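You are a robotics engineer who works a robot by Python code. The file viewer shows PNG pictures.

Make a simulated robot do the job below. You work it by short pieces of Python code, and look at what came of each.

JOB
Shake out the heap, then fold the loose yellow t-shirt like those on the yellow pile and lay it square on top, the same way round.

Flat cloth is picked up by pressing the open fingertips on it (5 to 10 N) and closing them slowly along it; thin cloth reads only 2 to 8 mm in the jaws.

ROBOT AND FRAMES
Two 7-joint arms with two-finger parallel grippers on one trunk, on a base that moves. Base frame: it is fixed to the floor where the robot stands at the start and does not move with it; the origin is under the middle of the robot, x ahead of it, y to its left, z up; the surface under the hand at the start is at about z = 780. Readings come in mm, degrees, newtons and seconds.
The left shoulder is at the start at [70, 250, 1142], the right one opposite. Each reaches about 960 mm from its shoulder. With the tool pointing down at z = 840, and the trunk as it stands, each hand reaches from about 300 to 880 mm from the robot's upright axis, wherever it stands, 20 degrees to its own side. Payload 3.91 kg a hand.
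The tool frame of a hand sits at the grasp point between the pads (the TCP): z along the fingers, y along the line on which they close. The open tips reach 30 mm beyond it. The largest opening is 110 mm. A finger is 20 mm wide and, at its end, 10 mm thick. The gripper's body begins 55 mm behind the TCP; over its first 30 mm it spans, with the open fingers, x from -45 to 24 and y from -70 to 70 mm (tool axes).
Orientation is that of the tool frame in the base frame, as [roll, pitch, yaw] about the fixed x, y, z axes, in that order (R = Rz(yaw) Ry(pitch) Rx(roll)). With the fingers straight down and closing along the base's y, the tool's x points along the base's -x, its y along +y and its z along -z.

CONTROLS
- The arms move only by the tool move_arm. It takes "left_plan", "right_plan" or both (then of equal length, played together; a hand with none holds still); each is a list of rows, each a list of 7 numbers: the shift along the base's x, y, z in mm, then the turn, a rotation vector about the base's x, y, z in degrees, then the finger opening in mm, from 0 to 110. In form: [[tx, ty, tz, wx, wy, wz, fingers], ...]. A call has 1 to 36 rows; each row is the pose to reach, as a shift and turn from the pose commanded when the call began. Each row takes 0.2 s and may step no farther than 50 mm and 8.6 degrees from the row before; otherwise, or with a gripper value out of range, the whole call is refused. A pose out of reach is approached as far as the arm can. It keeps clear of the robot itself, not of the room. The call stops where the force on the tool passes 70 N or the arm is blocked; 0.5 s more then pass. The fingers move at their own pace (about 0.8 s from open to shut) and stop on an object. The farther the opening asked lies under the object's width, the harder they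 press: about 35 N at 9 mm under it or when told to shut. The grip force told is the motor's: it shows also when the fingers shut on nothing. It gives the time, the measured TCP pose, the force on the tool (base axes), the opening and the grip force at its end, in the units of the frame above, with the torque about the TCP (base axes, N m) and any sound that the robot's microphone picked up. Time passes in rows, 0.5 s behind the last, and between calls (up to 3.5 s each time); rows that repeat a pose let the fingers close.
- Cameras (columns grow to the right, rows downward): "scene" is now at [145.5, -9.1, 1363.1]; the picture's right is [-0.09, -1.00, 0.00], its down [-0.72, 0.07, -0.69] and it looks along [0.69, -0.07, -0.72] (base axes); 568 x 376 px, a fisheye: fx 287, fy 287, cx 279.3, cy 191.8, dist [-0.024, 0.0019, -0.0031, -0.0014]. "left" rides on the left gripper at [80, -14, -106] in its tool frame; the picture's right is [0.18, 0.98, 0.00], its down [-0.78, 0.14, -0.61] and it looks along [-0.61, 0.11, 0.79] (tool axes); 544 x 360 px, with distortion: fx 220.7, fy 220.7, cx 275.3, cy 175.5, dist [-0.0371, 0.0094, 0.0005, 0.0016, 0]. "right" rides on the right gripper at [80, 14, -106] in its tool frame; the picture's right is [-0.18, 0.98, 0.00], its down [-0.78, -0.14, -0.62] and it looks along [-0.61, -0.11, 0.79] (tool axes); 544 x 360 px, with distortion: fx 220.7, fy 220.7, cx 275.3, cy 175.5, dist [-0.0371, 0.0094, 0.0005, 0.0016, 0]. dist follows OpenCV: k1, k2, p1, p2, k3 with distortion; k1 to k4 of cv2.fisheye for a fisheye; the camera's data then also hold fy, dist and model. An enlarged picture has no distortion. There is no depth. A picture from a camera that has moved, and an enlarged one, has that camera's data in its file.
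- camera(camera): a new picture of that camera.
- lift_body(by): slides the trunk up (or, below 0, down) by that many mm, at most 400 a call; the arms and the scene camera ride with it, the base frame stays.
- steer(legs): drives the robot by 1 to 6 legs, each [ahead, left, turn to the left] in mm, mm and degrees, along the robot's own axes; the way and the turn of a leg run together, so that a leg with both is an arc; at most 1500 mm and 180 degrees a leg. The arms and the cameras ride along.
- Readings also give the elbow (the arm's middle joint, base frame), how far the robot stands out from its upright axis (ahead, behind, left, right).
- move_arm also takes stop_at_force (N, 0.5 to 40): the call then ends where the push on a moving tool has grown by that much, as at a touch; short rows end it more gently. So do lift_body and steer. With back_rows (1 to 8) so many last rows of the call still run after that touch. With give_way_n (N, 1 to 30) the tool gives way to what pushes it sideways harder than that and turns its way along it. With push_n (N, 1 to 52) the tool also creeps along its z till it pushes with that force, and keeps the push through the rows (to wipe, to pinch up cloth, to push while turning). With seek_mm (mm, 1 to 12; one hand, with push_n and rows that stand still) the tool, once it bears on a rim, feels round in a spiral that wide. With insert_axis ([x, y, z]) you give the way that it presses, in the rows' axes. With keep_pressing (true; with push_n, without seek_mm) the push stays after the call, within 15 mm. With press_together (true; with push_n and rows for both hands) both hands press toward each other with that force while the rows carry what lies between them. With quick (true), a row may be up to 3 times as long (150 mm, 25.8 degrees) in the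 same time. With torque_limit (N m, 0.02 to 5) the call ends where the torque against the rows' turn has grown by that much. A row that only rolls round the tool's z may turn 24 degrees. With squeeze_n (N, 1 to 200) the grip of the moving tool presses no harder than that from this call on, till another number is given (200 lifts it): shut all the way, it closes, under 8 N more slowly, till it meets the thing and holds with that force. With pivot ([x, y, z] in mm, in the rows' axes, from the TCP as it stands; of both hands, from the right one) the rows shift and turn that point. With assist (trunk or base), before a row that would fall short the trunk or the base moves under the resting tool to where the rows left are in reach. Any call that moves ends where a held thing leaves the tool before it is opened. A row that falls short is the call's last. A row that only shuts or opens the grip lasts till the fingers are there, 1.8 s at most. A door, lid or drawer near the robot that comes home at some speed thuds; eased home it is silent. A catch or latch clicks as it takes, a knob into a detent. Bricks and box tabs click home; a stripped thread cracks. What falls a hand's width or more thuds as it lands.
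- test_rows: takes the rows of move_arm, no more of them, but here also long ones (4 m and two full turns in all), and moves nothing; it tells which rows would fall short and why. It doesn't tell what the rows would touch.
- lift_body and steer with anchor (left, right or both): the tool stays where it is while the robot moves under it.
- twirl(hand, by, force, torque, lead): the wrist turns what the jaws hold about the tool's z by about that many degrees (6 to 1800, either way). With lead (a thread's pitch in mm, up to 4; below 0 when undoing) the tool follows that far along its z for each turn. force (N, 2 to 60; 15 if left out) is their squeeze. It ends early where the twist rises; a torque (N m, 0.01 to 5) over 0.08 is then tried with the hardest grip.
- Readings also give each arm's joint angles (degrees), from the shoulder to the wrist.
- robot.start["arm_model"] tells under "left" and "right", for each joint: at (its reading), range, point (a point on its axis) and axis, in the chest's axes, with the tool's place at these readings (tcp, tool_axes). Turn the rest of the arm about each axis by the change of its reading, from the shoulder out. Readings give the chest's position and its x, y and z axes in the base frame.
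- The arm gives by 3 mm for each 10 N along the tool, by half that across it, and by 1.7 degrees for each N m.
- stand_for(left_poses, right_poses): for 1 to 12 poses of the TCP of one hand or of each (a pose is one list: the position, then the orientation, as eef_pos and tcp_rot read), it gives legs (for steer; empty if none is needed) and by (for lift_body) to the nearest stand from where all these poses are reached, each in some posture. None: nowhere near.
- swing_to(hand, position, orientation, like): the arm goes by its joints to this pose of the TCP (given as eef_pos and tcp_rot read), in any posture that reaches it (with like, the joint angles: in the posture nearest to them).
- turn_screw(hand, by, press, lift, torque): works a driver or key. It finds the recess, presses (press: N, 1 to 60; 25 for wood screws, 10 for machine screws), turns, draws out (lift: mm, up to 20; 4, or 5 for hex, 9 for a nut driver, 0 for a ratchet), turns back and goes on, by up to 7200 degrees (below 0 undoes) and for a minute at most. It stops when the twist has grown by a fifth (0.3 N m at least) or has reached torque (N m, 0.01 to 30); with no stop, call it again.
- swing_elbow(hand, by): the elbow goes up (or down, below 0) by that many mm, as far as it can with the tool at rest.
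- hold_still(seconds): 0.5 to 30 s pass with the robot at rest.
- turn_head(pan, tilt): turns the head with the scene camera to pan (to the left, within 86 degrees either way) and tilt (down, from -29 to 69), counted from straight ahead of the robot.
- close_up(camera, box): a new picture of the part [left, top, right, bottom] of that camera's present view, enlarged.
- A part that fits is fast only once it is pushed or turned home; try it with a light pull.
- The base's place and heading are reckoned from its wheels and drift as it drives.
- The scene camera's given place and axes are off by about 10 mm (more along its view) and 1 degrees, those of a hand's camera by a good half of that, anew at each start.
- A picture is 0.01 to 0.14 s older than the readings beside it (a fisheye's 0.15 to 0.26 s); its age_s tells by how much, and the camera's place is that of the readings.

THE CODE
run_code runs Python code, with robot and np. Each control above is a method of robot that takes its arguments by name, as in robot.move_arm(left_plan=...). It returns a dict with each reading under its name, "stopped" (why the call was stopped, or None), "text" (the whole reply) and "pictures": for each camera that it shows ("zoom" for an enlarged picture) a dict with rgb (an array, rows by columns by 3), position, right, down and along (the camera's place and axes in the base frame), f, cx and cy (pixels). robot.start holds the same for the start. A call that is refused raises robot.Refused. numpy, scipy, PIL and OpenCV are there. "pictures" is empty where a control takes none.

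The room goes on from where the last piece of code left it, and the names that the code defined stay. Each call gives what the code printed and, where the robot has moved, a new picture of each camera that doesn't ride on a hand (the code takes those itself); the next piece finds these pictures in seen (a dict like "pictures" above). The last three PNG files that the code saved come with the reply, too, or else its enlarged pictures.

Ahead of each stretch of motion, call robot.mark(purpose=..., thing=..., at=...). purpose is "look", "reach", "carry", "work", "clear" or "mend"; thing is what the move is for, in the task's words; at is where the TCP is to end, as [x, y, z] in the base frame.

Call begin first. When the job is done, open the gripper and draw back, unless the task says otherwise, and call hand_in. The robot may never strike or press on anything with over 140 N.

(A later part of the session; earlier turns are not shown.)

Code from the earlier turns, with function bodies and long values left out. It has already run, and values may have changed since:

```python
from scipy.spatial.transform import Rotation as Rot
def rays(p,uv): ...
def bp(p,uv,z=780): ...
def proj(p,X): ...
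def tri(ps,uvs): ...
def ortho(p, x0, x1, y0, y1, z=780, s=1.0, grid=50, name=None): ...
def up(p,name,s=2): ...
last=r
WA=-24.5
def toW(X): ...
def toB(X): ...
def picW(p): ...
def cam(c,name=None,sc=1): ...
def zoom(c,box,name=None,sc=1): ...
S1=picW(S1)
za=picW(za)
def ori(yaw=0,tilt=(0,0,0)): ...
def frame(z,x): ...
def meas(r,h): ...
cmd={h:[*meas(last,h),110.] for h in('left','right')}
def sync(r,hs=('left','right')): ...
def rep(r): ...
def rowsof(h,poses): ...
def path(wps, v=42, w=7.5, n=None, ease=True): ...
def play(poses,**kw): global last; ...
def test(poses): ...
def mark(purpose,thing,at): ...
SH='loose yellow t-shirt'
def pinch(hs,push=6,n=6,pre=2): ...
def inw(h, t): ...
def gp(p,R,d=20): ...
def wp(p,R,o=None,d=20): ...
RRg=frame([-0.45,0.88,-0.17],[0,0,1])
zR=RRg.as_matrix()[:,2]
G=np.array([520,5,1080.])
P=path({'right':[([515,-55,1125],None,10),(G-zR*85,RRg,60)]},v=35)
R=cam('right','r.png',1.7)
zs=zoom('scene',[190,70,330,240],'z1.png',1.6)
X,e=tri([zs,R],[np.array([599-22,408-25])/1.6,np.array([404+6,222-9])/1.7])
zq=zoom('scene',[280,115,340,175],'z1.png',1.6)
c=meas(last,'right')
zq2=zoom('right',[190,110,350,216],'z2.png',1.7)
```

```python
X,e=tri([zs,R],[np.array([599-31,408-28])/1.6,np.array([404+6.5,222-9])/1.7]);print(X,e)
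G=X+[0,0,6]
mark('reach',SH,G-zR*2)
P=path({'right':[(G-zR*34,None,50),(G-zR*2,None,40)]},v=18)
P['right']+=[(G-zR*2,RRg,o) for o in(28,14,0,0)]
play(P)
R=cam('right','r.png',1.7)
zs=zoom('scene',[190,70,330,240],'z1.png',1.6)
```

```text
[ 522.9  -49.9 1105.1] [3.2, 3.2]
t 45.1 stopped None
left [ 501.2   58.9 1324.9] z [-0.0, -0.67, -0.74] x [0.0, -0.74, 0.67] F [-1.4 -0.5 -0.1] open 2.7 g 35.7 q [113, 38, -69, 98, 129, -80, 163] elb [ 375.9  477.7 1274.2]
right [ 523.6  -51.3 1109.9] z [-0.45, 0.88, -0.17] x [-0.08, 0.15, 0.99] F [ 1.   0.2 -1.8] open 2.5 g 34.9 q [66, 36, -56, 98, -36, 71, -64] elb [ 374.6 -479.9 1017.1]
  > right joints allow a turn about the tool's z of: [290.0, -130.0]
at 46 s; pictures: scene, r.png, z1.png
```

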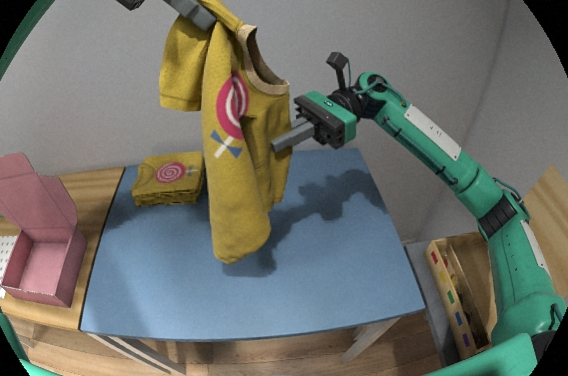

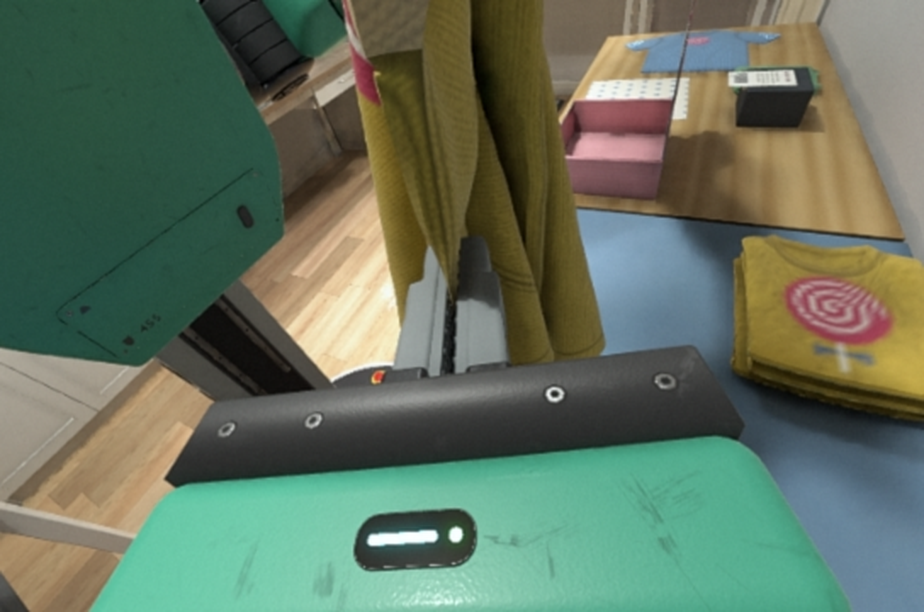

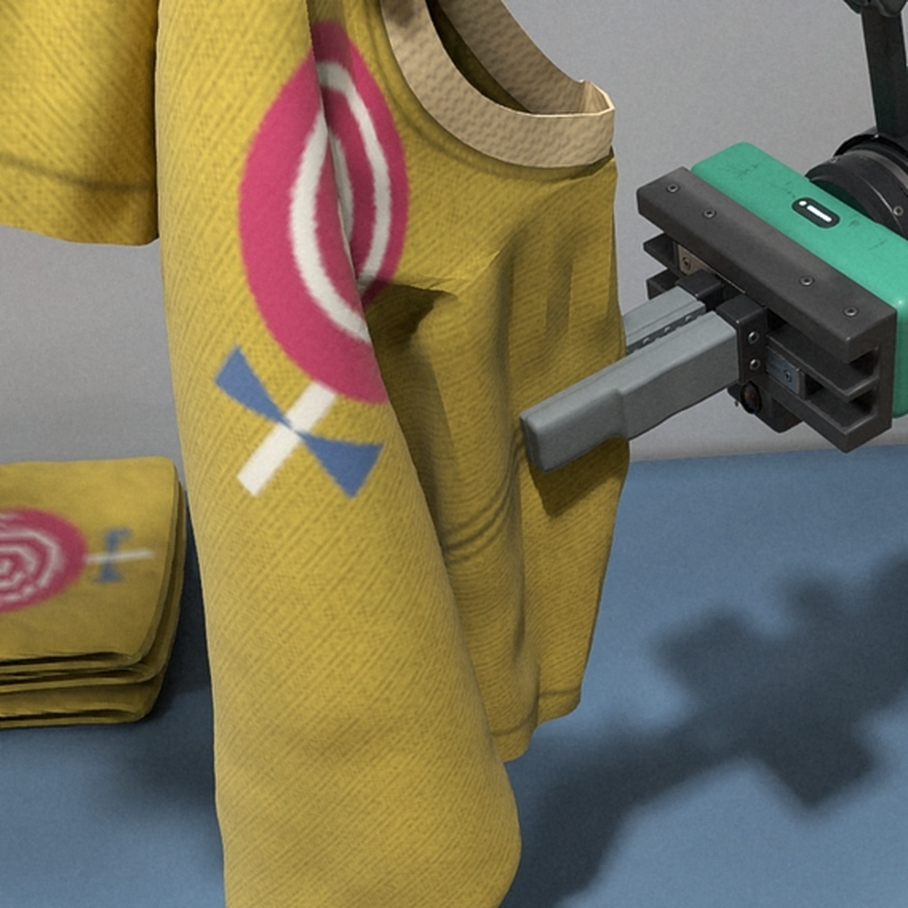

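```python
P=path({'left':[wp([500,85,1280],inw('left',32)),wp([500,120,1235],inw('left',18))],
        'right':[wp([505,-85,1160],inw('right',52)),wp([500,-120,1235],inw('right',18))]},v=35)
r=test(P)
if 'every row' in r['text']:
    mark('work',SH,P['right'][-1][0])
    play(P)
    zs=zoom('scene',[120,0,420,300],'z1.png',1.6)
    R=cam('right','r.png',1.3);L=cam('left','l.png',1.3)
```

```text
11 rows; every row is in reach
t 48.7 stopped None
left [ 501.6  127.2 1253.4] z [0.0, -0.31, -0.95] x [0.0, -0.95, 0.31] F [-0.2 -0.7 -0.2] open 2.7 g 34.8 q [116, 41, -77, 102, 123, -96, 161] elb [ 359.7  493.7 1279.9]
right [ 500.3 -125.7 1252.5] z [-0.0, 0.31, -0.95] x [0.0, 0.95, 0.31] F [ 0.   0.1 -0.4] open 2.5 g 34.9 q [111, 38, -71, 101, -60, 100, -17] elb [ 369.6 -487.6 1262.1]
  > left joints allow a turn about the tool's z of: [340.0, -40.0]
  > right joints allow a turn about the tool's z of: [230.0, -160.0]
at 51 s; pictures: scene, z1.png, r.png, l.png
```

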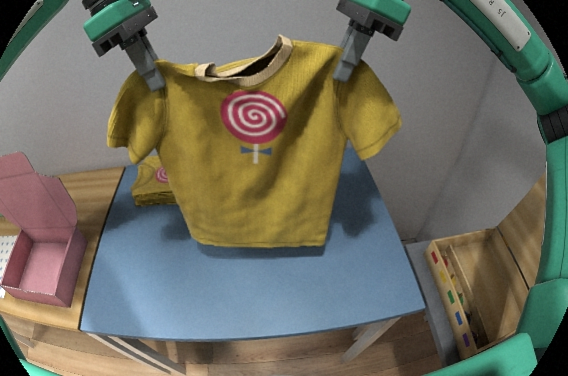

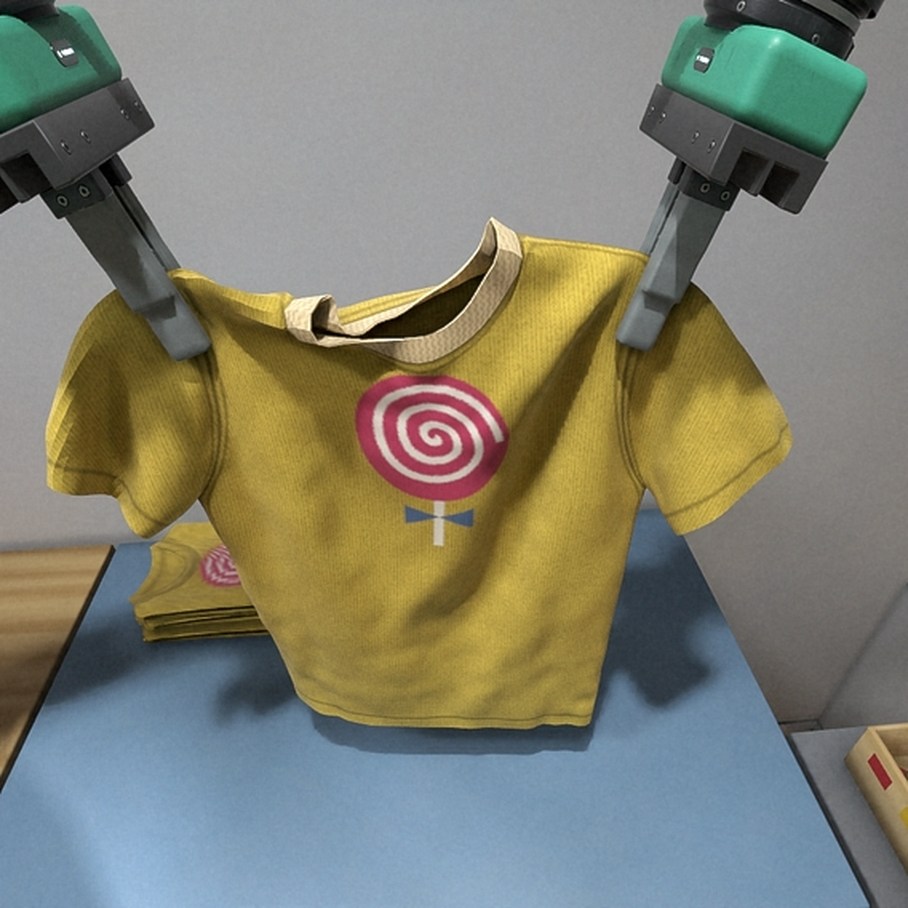

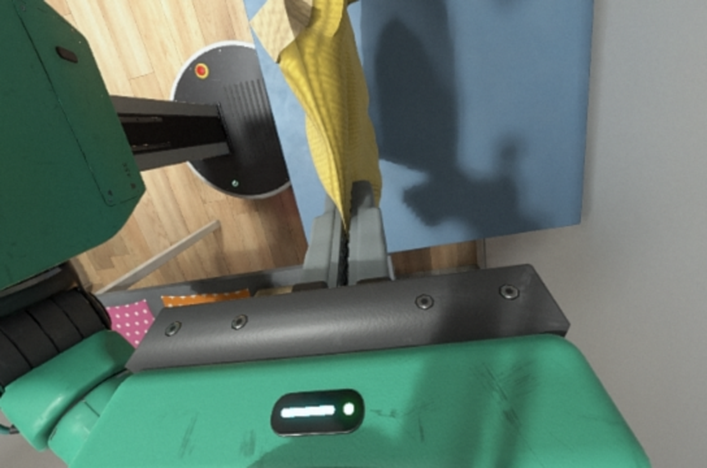

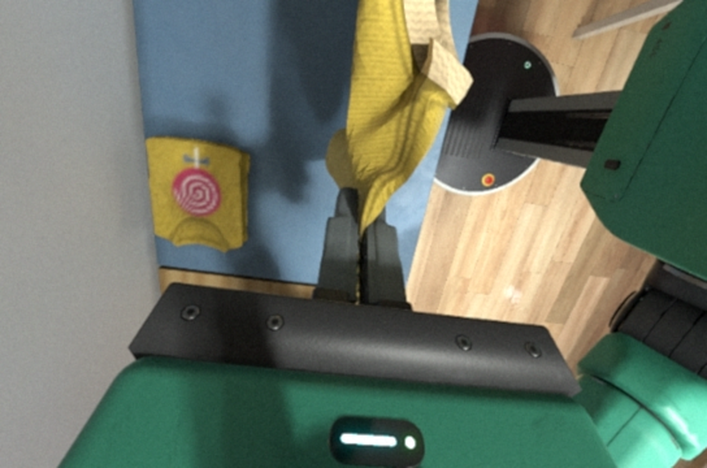

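```python
za_=zoom('scene',[130,50,190,110],'z1.png',1.4)
zb_=zoom('scene',[315,45,375,105],'z2.png',1.4)
cl=meas(last,'left');cr=meas(last,'right')
print(proj(za_,cl[0]+cl[1].apply([[10,11.3,30],[-10,11.3,30]]))*1.4)
print(proj(zb_,cr[0]+cr[1].apply([[10,-11.3,30],[-10,-11.3,30]]))*1.4)
zsH=zs
```

```text
[[423.  443.5]
 [286.7 499.1]]
[[160.  369.9]
 [308.5 415.9]]
at 52 s; pictures: z1.png, z2.png
```

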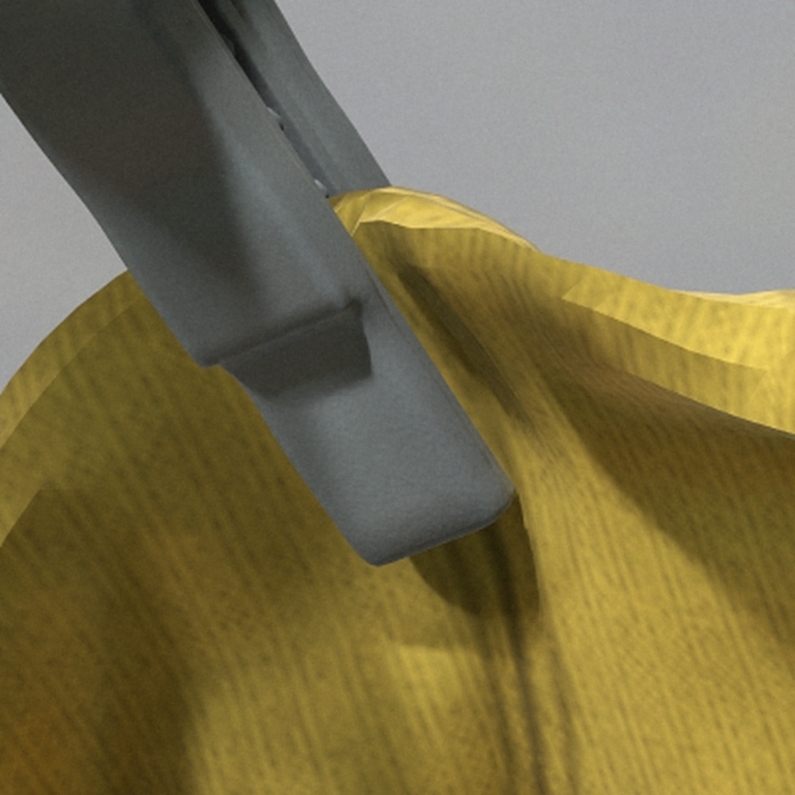

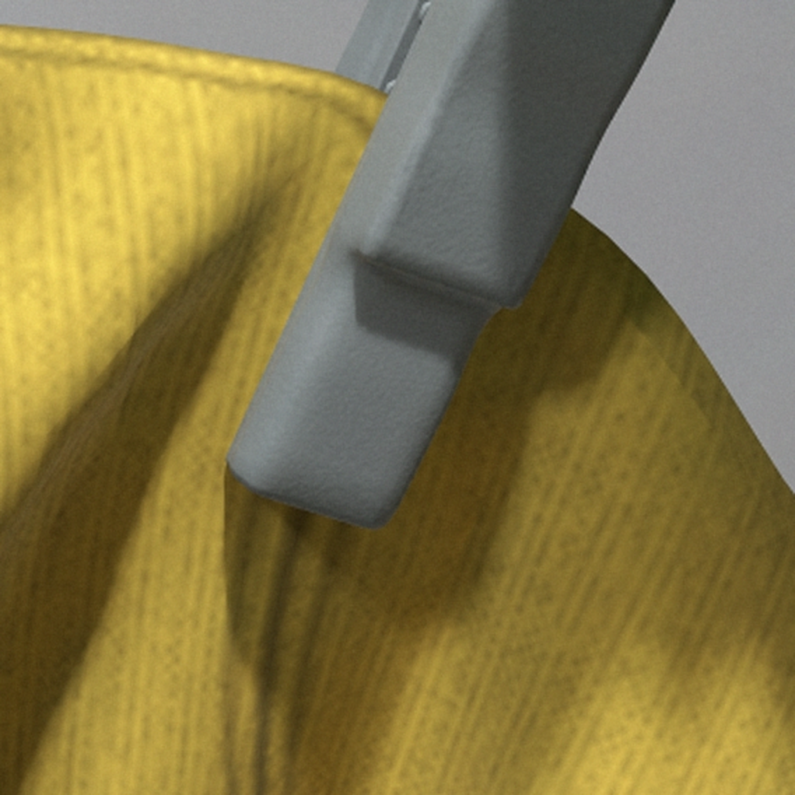

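```python
from scipy.optimize import least_squares
def adj(p,d):
    q=dict(p); M=np.stack([p['right'],p['down'],p['along']],1)
    M2=M@Rot.from_rotvec(np.radians(d[3:6])).as_matrix()
    q['right'],q['down'],q['along']=M2.T; q['position']=p['position']+M@np.asarray(d[:3]); return q
OBS=[(zq,np.array([199,488])/1.6,c[0]+c[1].apply([9,-30,30])),
     (za_,np.array([437,547])/1.4,cl[0]+cl[1].apply([0,11.3,30])),
     (zb_,np.array([318,514])/1.4,cr[0]+cr[1].apply([0,-11.3,30])),
     (za,np.array([398,471]),np.array([366.,150,790])),]
def perp(p,uv,X):
    d=rays(p,uv)[0]; v=X-p['position']; return v-d*(v@d)
def fitS():
    f=lambda d: np.r_[np.concatenate([perp(adj(p,d),uv,X)/3 for p,uv,X in OBS]),d[:2]/7,d[2]/10,d[3:]/0.8]
    s=least_squares(f,np.zeros(6)); 
    print(np.round(s.x,2).tolist(),[np.round(perp(adj(p,s.x),uv,X),1).tolist() for p,uv,X in OBS]); return s.x
DS=fitS()
def bpx(p,uv,x):
    d=rays(p,uv);o=p['position'];return o+d*((x-o[0])/d[:,:1])
q=adj(zsH,DS)
print(bpx(q,np.array([[298,695],[590,724],[200,500],[645,485],[492,220],[645,255],[790,430],[680,535],[440,545],[435,435]])/1.6,503))
print(bp(adj(S1,DS),[[80,331],[424,309],[124,167],[358,149]],783))
```

```text
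[-6.26, -6.83, -1.82, 0.48, -0.54, -0.19] [[-0.6, 0.7, -1.0], [-0.1, -1.0, -1.2], [1.5, 0.6, 2.9], [0.2, 0.7, 0.3]]
[[ 503.   134.8  917.2]
 [ 503.  -137.4  831.7]
 [ 503.   150.5 1128.4]
 [ 503.  -144.1 1119.1]
 [ 503.   -39.1 1281.3]
 [ 503.  -118.9 1263.1]
 [ 503.  -234.6 1155.5]
 [ 503.  -178.8 1072.4]
 [ 503.    -1.  1077.9]
 [ 503.    -3.3 1165.8]]
[[ 309.2  461.1  783. ]
 [ 316.1 -352.8  783. ]
 [ 907.   481.7  783. ]
 [ 907.6 -354.   783. ]]
at 52 s; pictures: none, as the robot has not moved
```

```python
P=path({'left':[wp([500,128,1240],inw('left',14))],'right':[wp([500,-128,1240],inw('right',14))]},n=1)
for d in ([-35,0,40],[40,0,-5],[-35,0,40],[40,0,-5],[0,0,0],[0,0,0],[0,0,0]):
    for h in P: 
        p,R_,o=P[h][0]; P[h].append((p+np.array(d),R_,o))
mark('work',SH,P['right'][-1][0])
play(P,quick=True)
zs=zoom('scene',[110,0,420,300],'z1.png',1.6)
```

```text
t 54.3 stopped None
left [ 502.1  132.8 1259.2] z [-0.0, -0.24, -0.97] x [0.0, -0.97, 0.24] F [-0.4 -0.4  0. ] open 2.7 g 35.0 q [126, 41, -90, 100, 128, -94, 156] elb [ 336.1  490.4 1326.2]
right [ 500.7 -132.2 1256.9] z [-0.0, 0.24, -0.97] x [0.0, 0.97, 0.24] F [ 0.2  0.8 -0.4] open 2.5 g 35.2 q [113, 37, -73, 100, -60, 102, -18] elb [ 368.4 -482.7 1275. ]
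  > left joints allow a turn about the tool's z of: [340.0, -40.0]
  > right joints allow a turn about the tool's z of: [230.0, -160.0]
at 55 s; pictures: scene, z1.png
```

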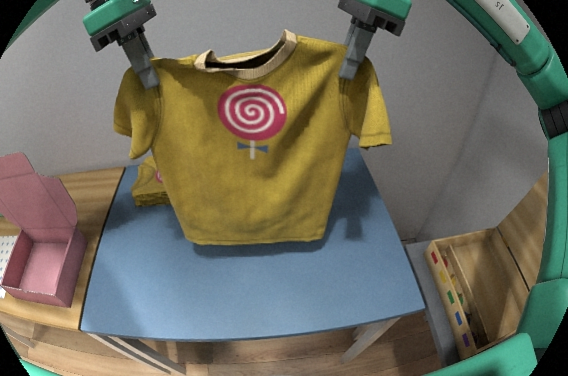

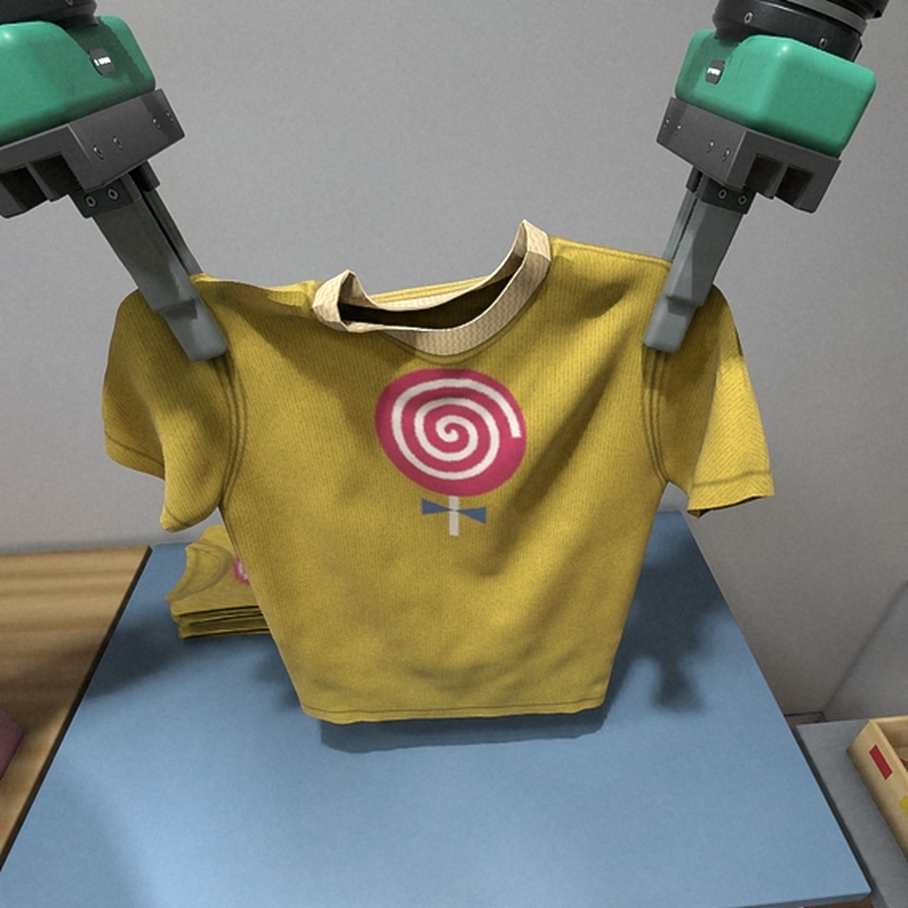

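```python
mark('carry',SH,[500,-222,1257])
r=robot.steer(legs=[[0,-90,0]]); last=r; sync(r); rep(r)
print(toW(r['robot x, y, heading'][:2]+[0]),r['robot x, y, heading'][2]-WA)
def pair(c,yaw,half,tl,tr,lean=12,d=20):
    # two shoulder grips about centre c; yaw of the shoulder line; tl,tr: tilt of each tool about the shoulder line (toward the shirt's back)
    Rz=Rot.from_euler('z',yaw,degrees=True); out={}
    for h,s,t in(('left',1,tl),('right',-1,tr)):
        R_=Rz*Rot.from_euler('y',-t,degrees=True)*inw(h,lean)
        out[h]=wp(np.array(c,float)+Rz.apply([0,s*half,0]),R_,None,d)
    return out
def seq(l): return {h:[a[h] for a in l] for h in l[0]}
PA=path(seq([pair([530,-200,1235],-45,128,15,0),pair([560,-320,1205],-90,128,40,0)]))
test(PA)
PB=path(seq([pair([530,-200,1235],-45,128,15,0),pair([560,-320,1205],-90,128,40,0),pair([560,-130,1000],-90,128,40,15),pair([560,30,850],-90,128,40,30),pair([560,100,802],-90,128,40,35)]))
test(PB)
```

```text
t 57.3 stopped None
left [ 501.1   47.3 1258.8] z [-0.0, -0.24, -0.97] x [0.0, -0.97, 0.24] F [-1.  -0.5 -0.4] open 2.7 g 35.2 q [126, 41, -90, 100, 128, -94, 156] elb [ 332.9  403.4 1326.1]
right [ 500.2 -218.1 1257.5] z [-0.0, 0.24, -0.97] x [-0.01, 0.97, 0.24] F [ 0.1  1.5 -0.1] open 2.5 g 34.8 q [113, 37, -73, 100, -60, 103, -18] elb [ 369.3 -569.  1275. ]
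[  4.3 -89.7   0. ] -0.6999999999999993
15 rows; left hand would fall short: row 15 (row 15: joint 2 at its end (1 is at the shoulder); short by 7.0 mm and 2.0 degrees; the last pose is in reach with the trunk moved by 50.0 mm; with assist the robot looks for a place from which the rows are in reach)
31 rows; left hand would fall short: row 15 (row 15: the arm would meet the robot's body; short by 8.0 mm and 5.0 degrees; another posture of the arm reaches the last pose; with assist the robot looks for a place from which the rows are in reach)
right hand would fall short: row 31 (row 31: joint 2, 6 at its end (1 is at the shoulder); short by 18.0 mm and 1.0 degrees; no clear posture reaches the last pose from here; it does with the base 71.0 mm ahead and 71.0 to the left; it does with the tool turned by [14.0, -4.0, 3.0] degrees about the base axes; with assist the robot looks for a place from which the rows are in reach)
at 58 s; pictures: scene
```

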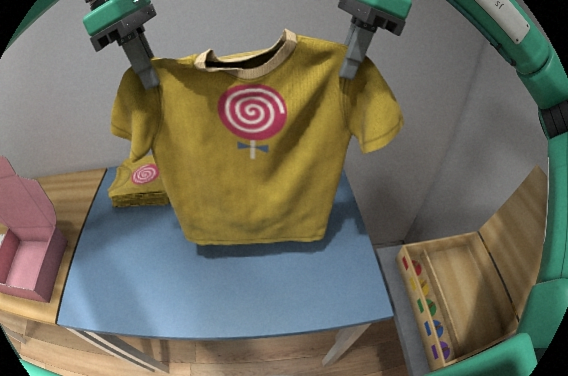

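```python
for y0,tl,tr in((-295,45,18),(-280,45,20),(-295,55,15)):
    PB=path(seq([pair([530,-190,1235],-45,128,18,0),pair([562,y0,1200],-90,128,tl,0),pair([562,-120,1005],-90,128,42,8),pair([562,30,855],-90,128,35,15),pair([562,100,802],-90,128,30,tr)]))
    test(PB)
```

```text
31 rows; every row is in reach
31 rows; every row is in reach
32 rows; every row is in reach
at 62 s; pictures: scene
```

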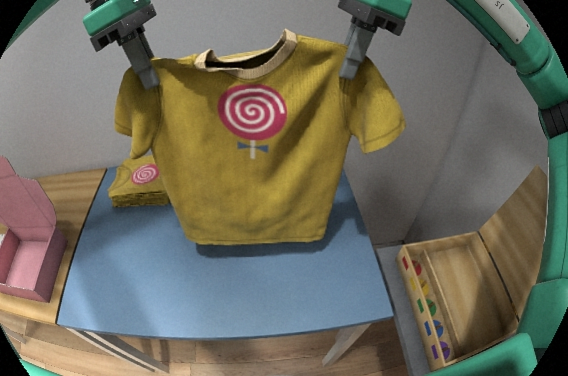

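```python
PB=path(seq([pair([525,-170,1240],-50,128,20,0),pair([555,-297,1205],-90,128,47,0),pair([554,-200,1120],-90,128,45,3),pair([552,-60,985],-90,128,40,8),pair([550,60,868],-90,128,35,12,lean=8),pair([548,130,810],-90,128,30,15,lean=6)]))
r=test(PB)
if 'every row' in r['text']:
    mark('work',SH,PB['right'][-1][0])
    play(PB)
    R=cam('right','r.png',1.5);L=cam('left','l.png',1.5)
    zs=zoom('scene',[130,110,400,360],'z1.png',1.6)
```

```text
30 rows; every row is in reach
t 68.6 stopped None
left [676.7 139.  827.8] z [-0.11, -0.5, -0.86] x [-0.99, 0.05, 0.09] F [-1.6 -0.4  0.1] open 2.7 g 34.9 q [72, 42, -81, 74, 108, -74, 24] elb [ 372.6  410.4 1046. ]
right [416.7 135.  829.4] z [0.1, -0.26, -0.96] x [0.99, 0.03, 0.1] F [ 0.8  0.  -0.1] open 2.6 g 35.2 q [90, -23, -110, 78, -89, 87, 100] elb [ 431.1 -166.1 1133.9]
  > left joints allow a turn about the tool's z of: [190.0, -150.0]
  > right joints allow a turn about the tool's z of: [70.0, -270.0]
at 69 s; pictures: scene, r.png, l.png, z1.png
```

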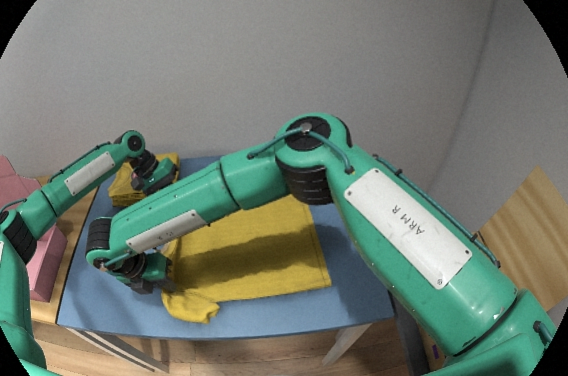

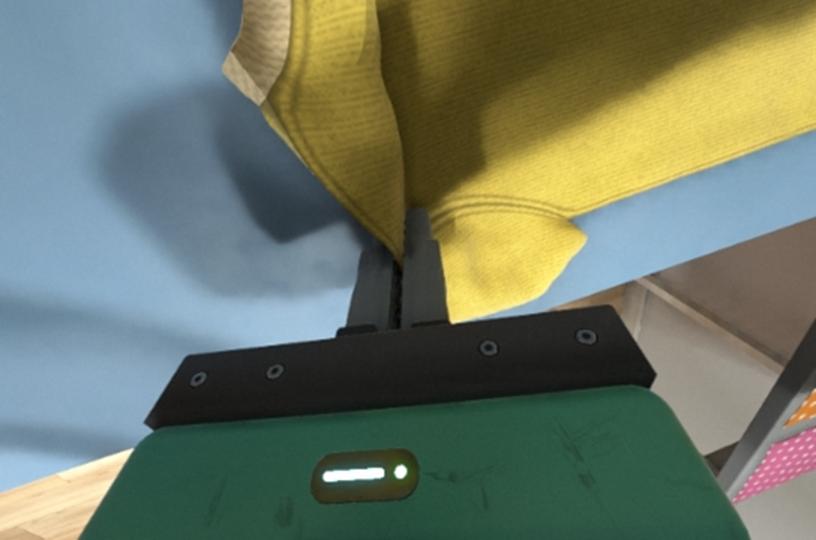

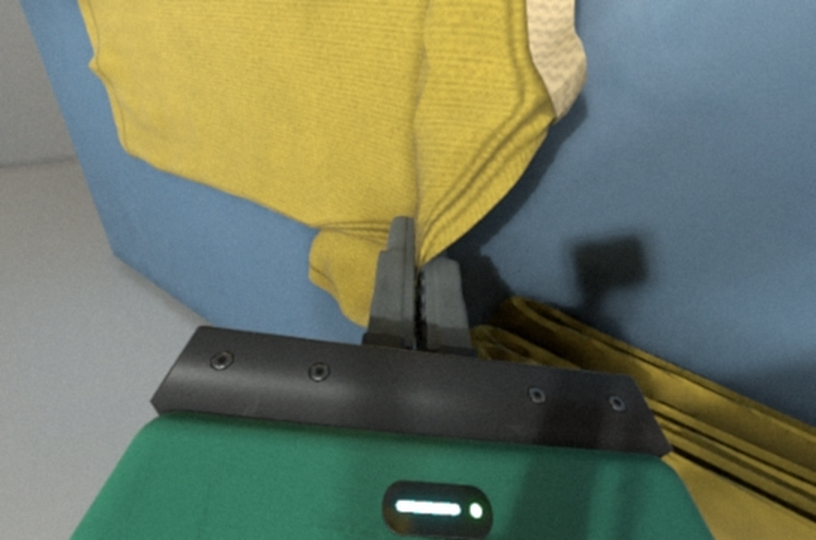

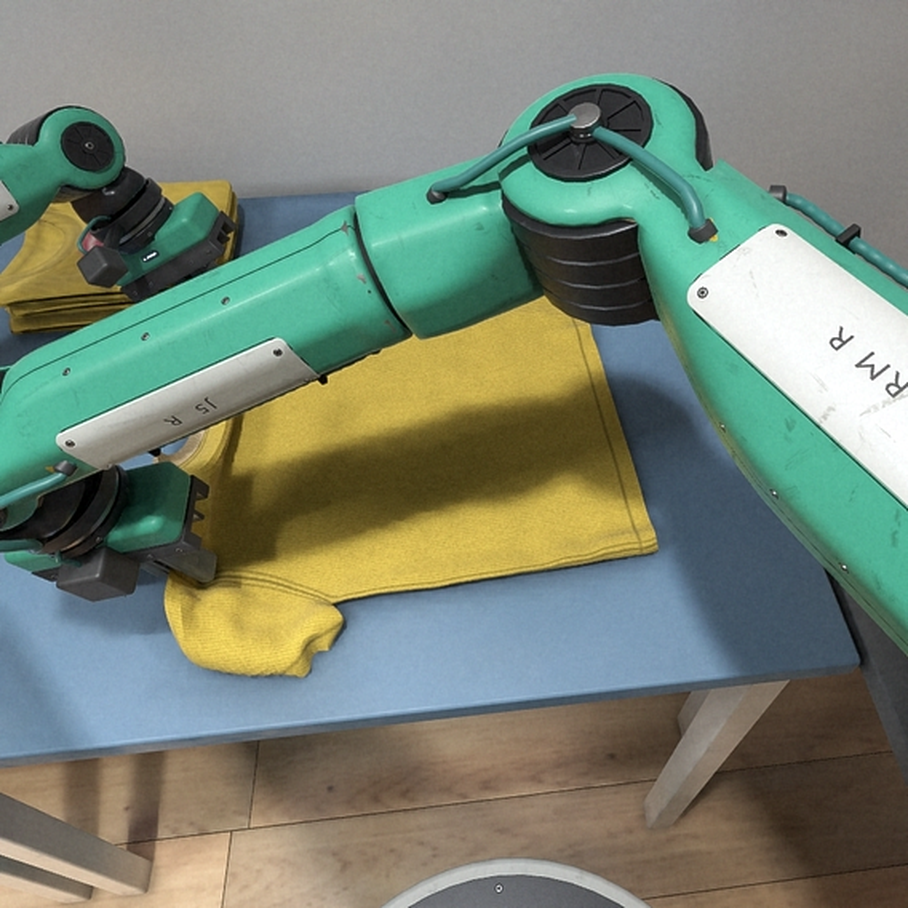

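```python
pl,Rl,_=cmd['left'];pr,Rr,_=cmd['right']
P={'left':[(pl+[0,0,-3],Rl,14),(pl+[0,2,0],Rl,26)],'right':[(pr+[0,-2,-5],Rr,14),(pr+[0,-2,-3],Rr,30)]}
c0={h:list(cmd[h]) for h in cmd}
for h in P: cmd[h]=list(P[h][-1])
Q=path({'left':[(pl+[-6,22,50],None,30),([620,205,950],ori(20,(-15,0,0)),40),([560,240,1000],ori(0),50)],
        'right':[(pr+[0,5,50],None,34),([430,-40,950],ori(-120),40),([500,-360,1000],ori(0),50)]})
cmd.update(c0)
for h in P: P[h]+=Q[h]
r=test(P)
if 'every row' in r['text']:
    mark('clear',SH,P['right'][-1][0])
    play(P)
    zs=zoom('scene',[130,120,380,350],'z1.png',1.6)
```

```text
29 rows; every row is in reach
t 75.2 stopped None
left [ 558.3  238.6 1000.4] z [0.0, -0.0, -1.0] x [-1.0, -0.01, -0.0] F [-0.3 -0.3 -0.5] open 49.7 g 0.1 q [91, 60, -84, 107, 93, -96, 48] elb [ 291.5  496.6 1148.9]
right [ 499.  -361.5 1000.5] z [0.0, 0.0, -1.0] x [-1.0, 0.0, -0.0] F [-0.1  0.4 -0.4] open 49.7 g 0.1 q [98, 58, -91, 119, -84, 92, -120] elb [ 291.9 -671.4 1173. ]
  > left joints allow a turn about the tool's z of: [220.0, -120.0]
  > right joints allow a turn about the tool's z of: [290.0, -50.0]
at 75 s; pictures: scene, z1.png
```

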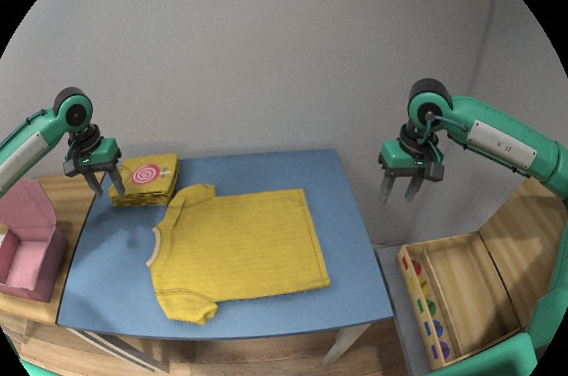

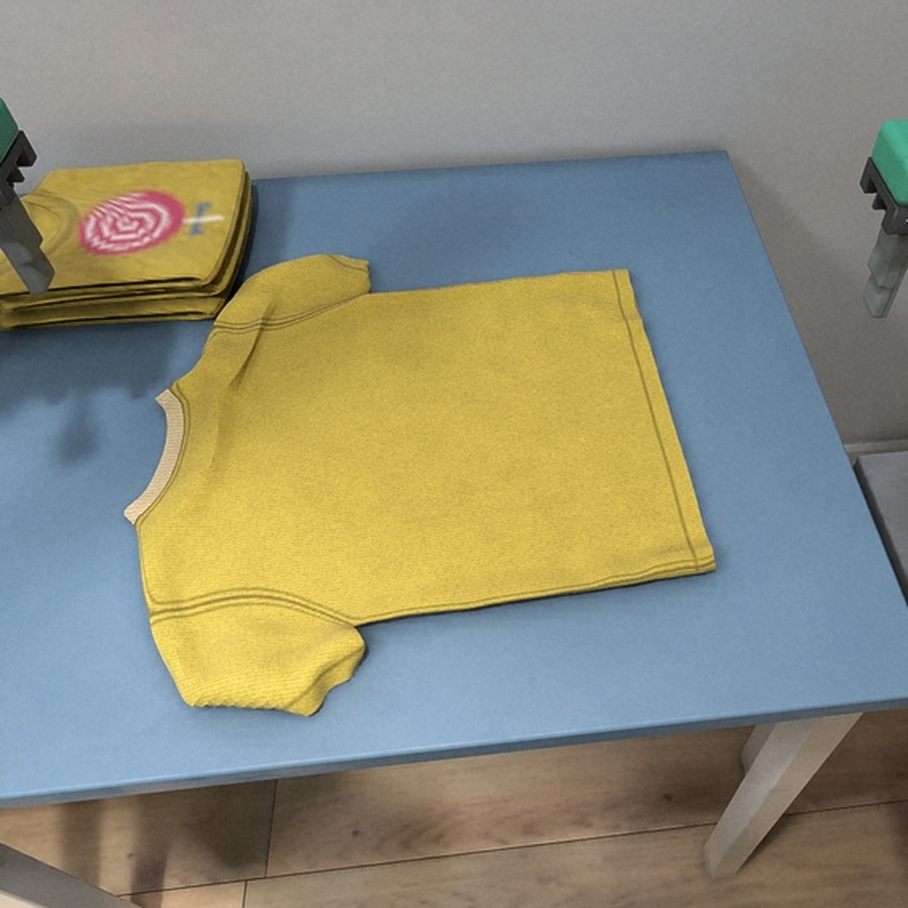

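```python
ZT=783
zF=zs
ortho(adj(zF,DS),290,900,-330,400,z=ZT+3,s=1.5,grid=50,name='o1.png');
z_n=zoom('scene',[145,270,235,340],'z1.png',1.5)
z_f=zoom('scene',[150,165,230,225],'z2.png',1.5)
```

```text
at 75 s; pictures: o1.png, z1.png, z2.png
```

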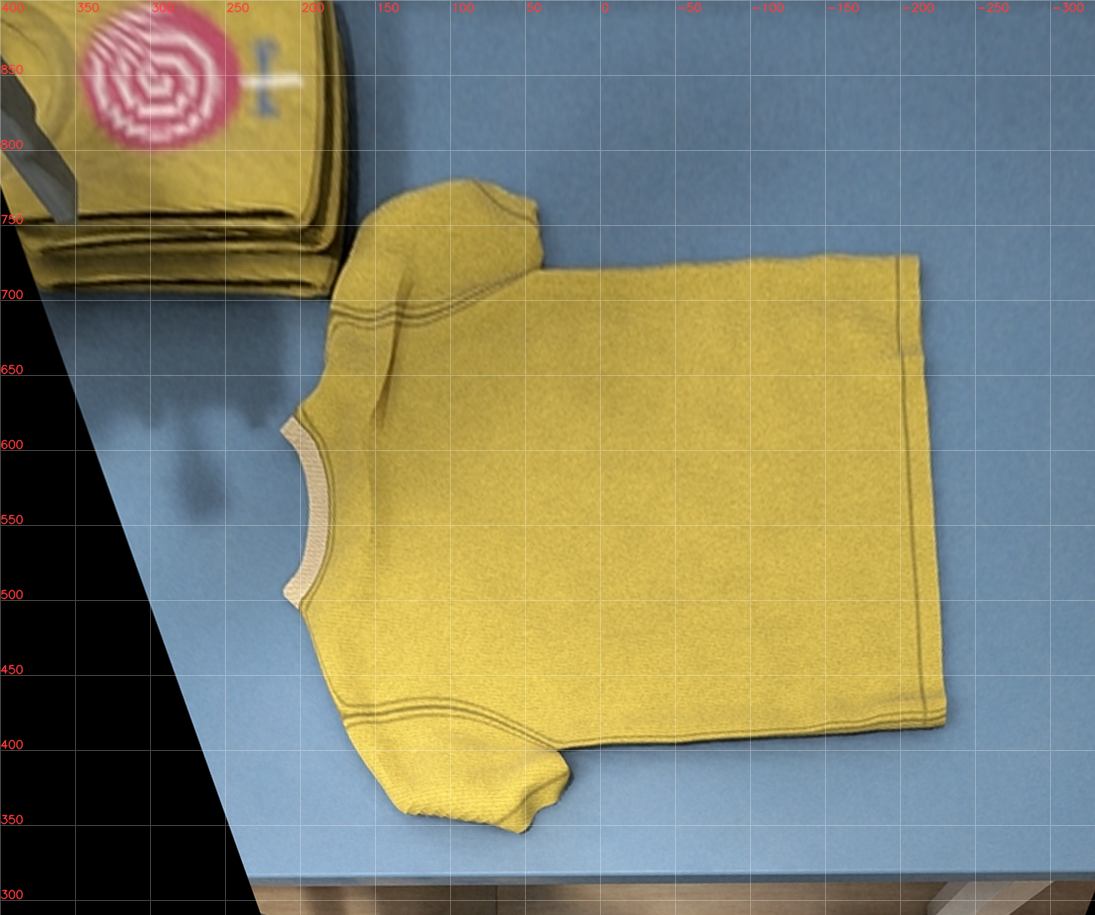

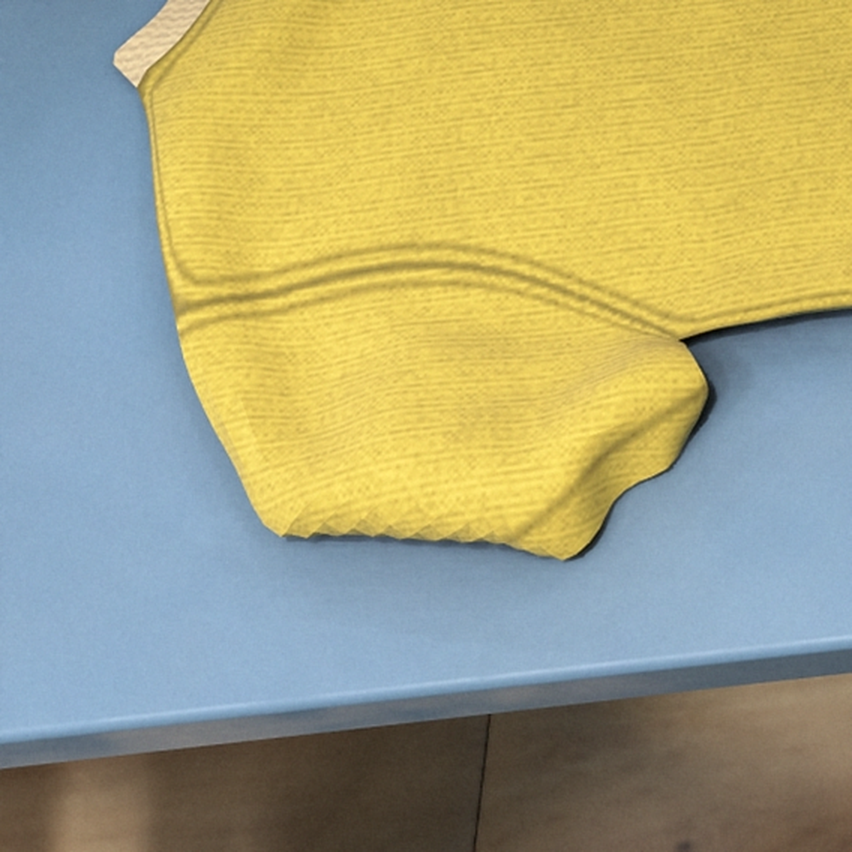

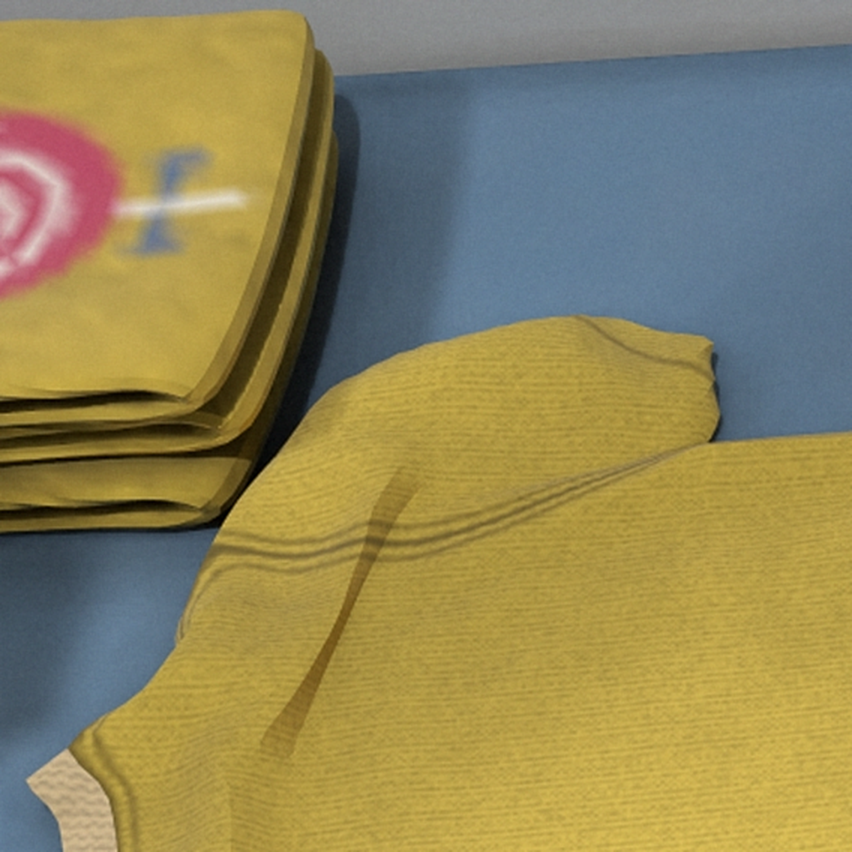

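```python
L4=cam('left');R4=cam('right')
c4={h:meas(last,h) for h in('left','right')}
zL4=zoom('left',[190,110,360,216],'z1.png',1.7)
print(proj(zL4,c4['left'][0]+c4['left'][1].apply([[9,24.85,30],[9,-24.85,30],[-9,24.85,30],[-9,-24.85,30]]))*1.7)
up(L4,'l.png',2);up(R4,'r.png',2)
```

```text
[[664.7 188.8]
 [278.1 125.6]
 [628.3 302.3]
 [267.  247.3]]
at 75 s; pictures: z1.png, l.png, r.png
```

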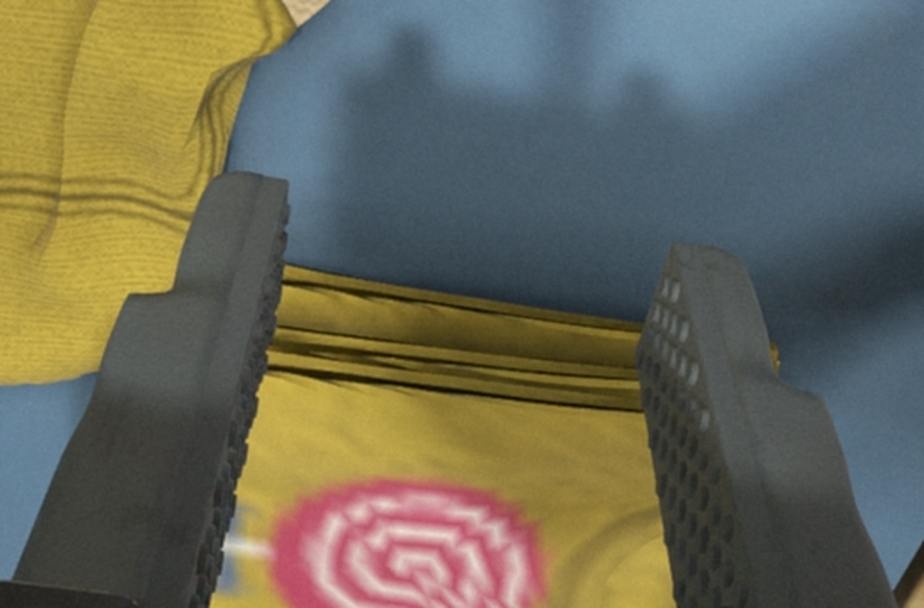

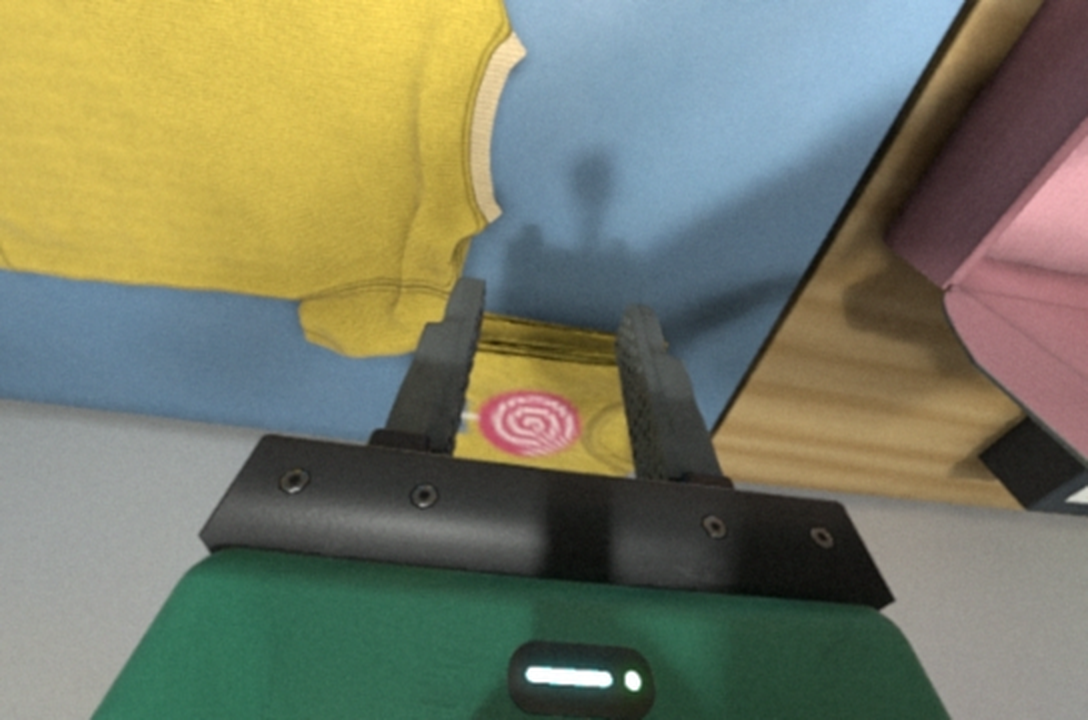

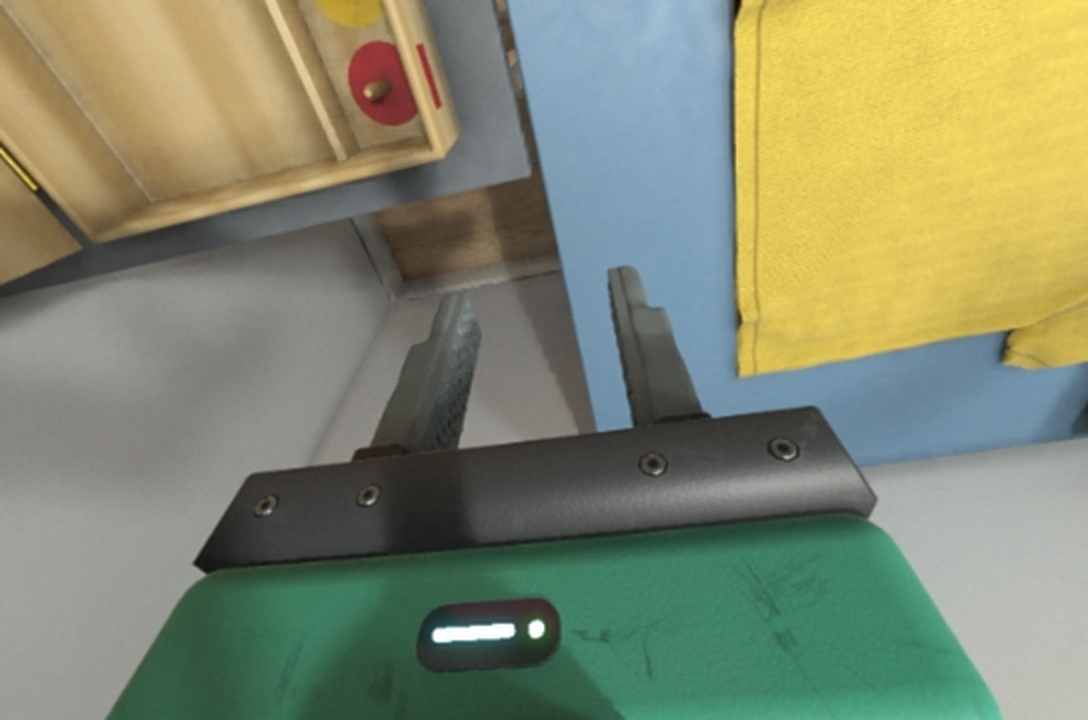

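```python
zfl=zoom('scene',[80,160,140,220],'z1.png',1.4)
zfr=zoom('scene',[365,165,425,225],'z2.png',1.4)
for p,h in((zfl,'left'),(zfr,'right')):
    print(proj(adj(p,DS),c4[h][0]+c4[h][1].apply([[9,24.85,30],[9,-24.85,30],[9,34.85,30],[9,-34.85,30]]))*1.4)
```

```text
[[323.5 518.8]
 [559.6 501.3]
 [275.7 522.3]
 [606.8 497.8]]
[[284.7 484.8]
 [550.1 465.8]
 [230.9 488.7]
 [603.2 462. ]]
at 75 s; pictures: z1.png, z2.png
```

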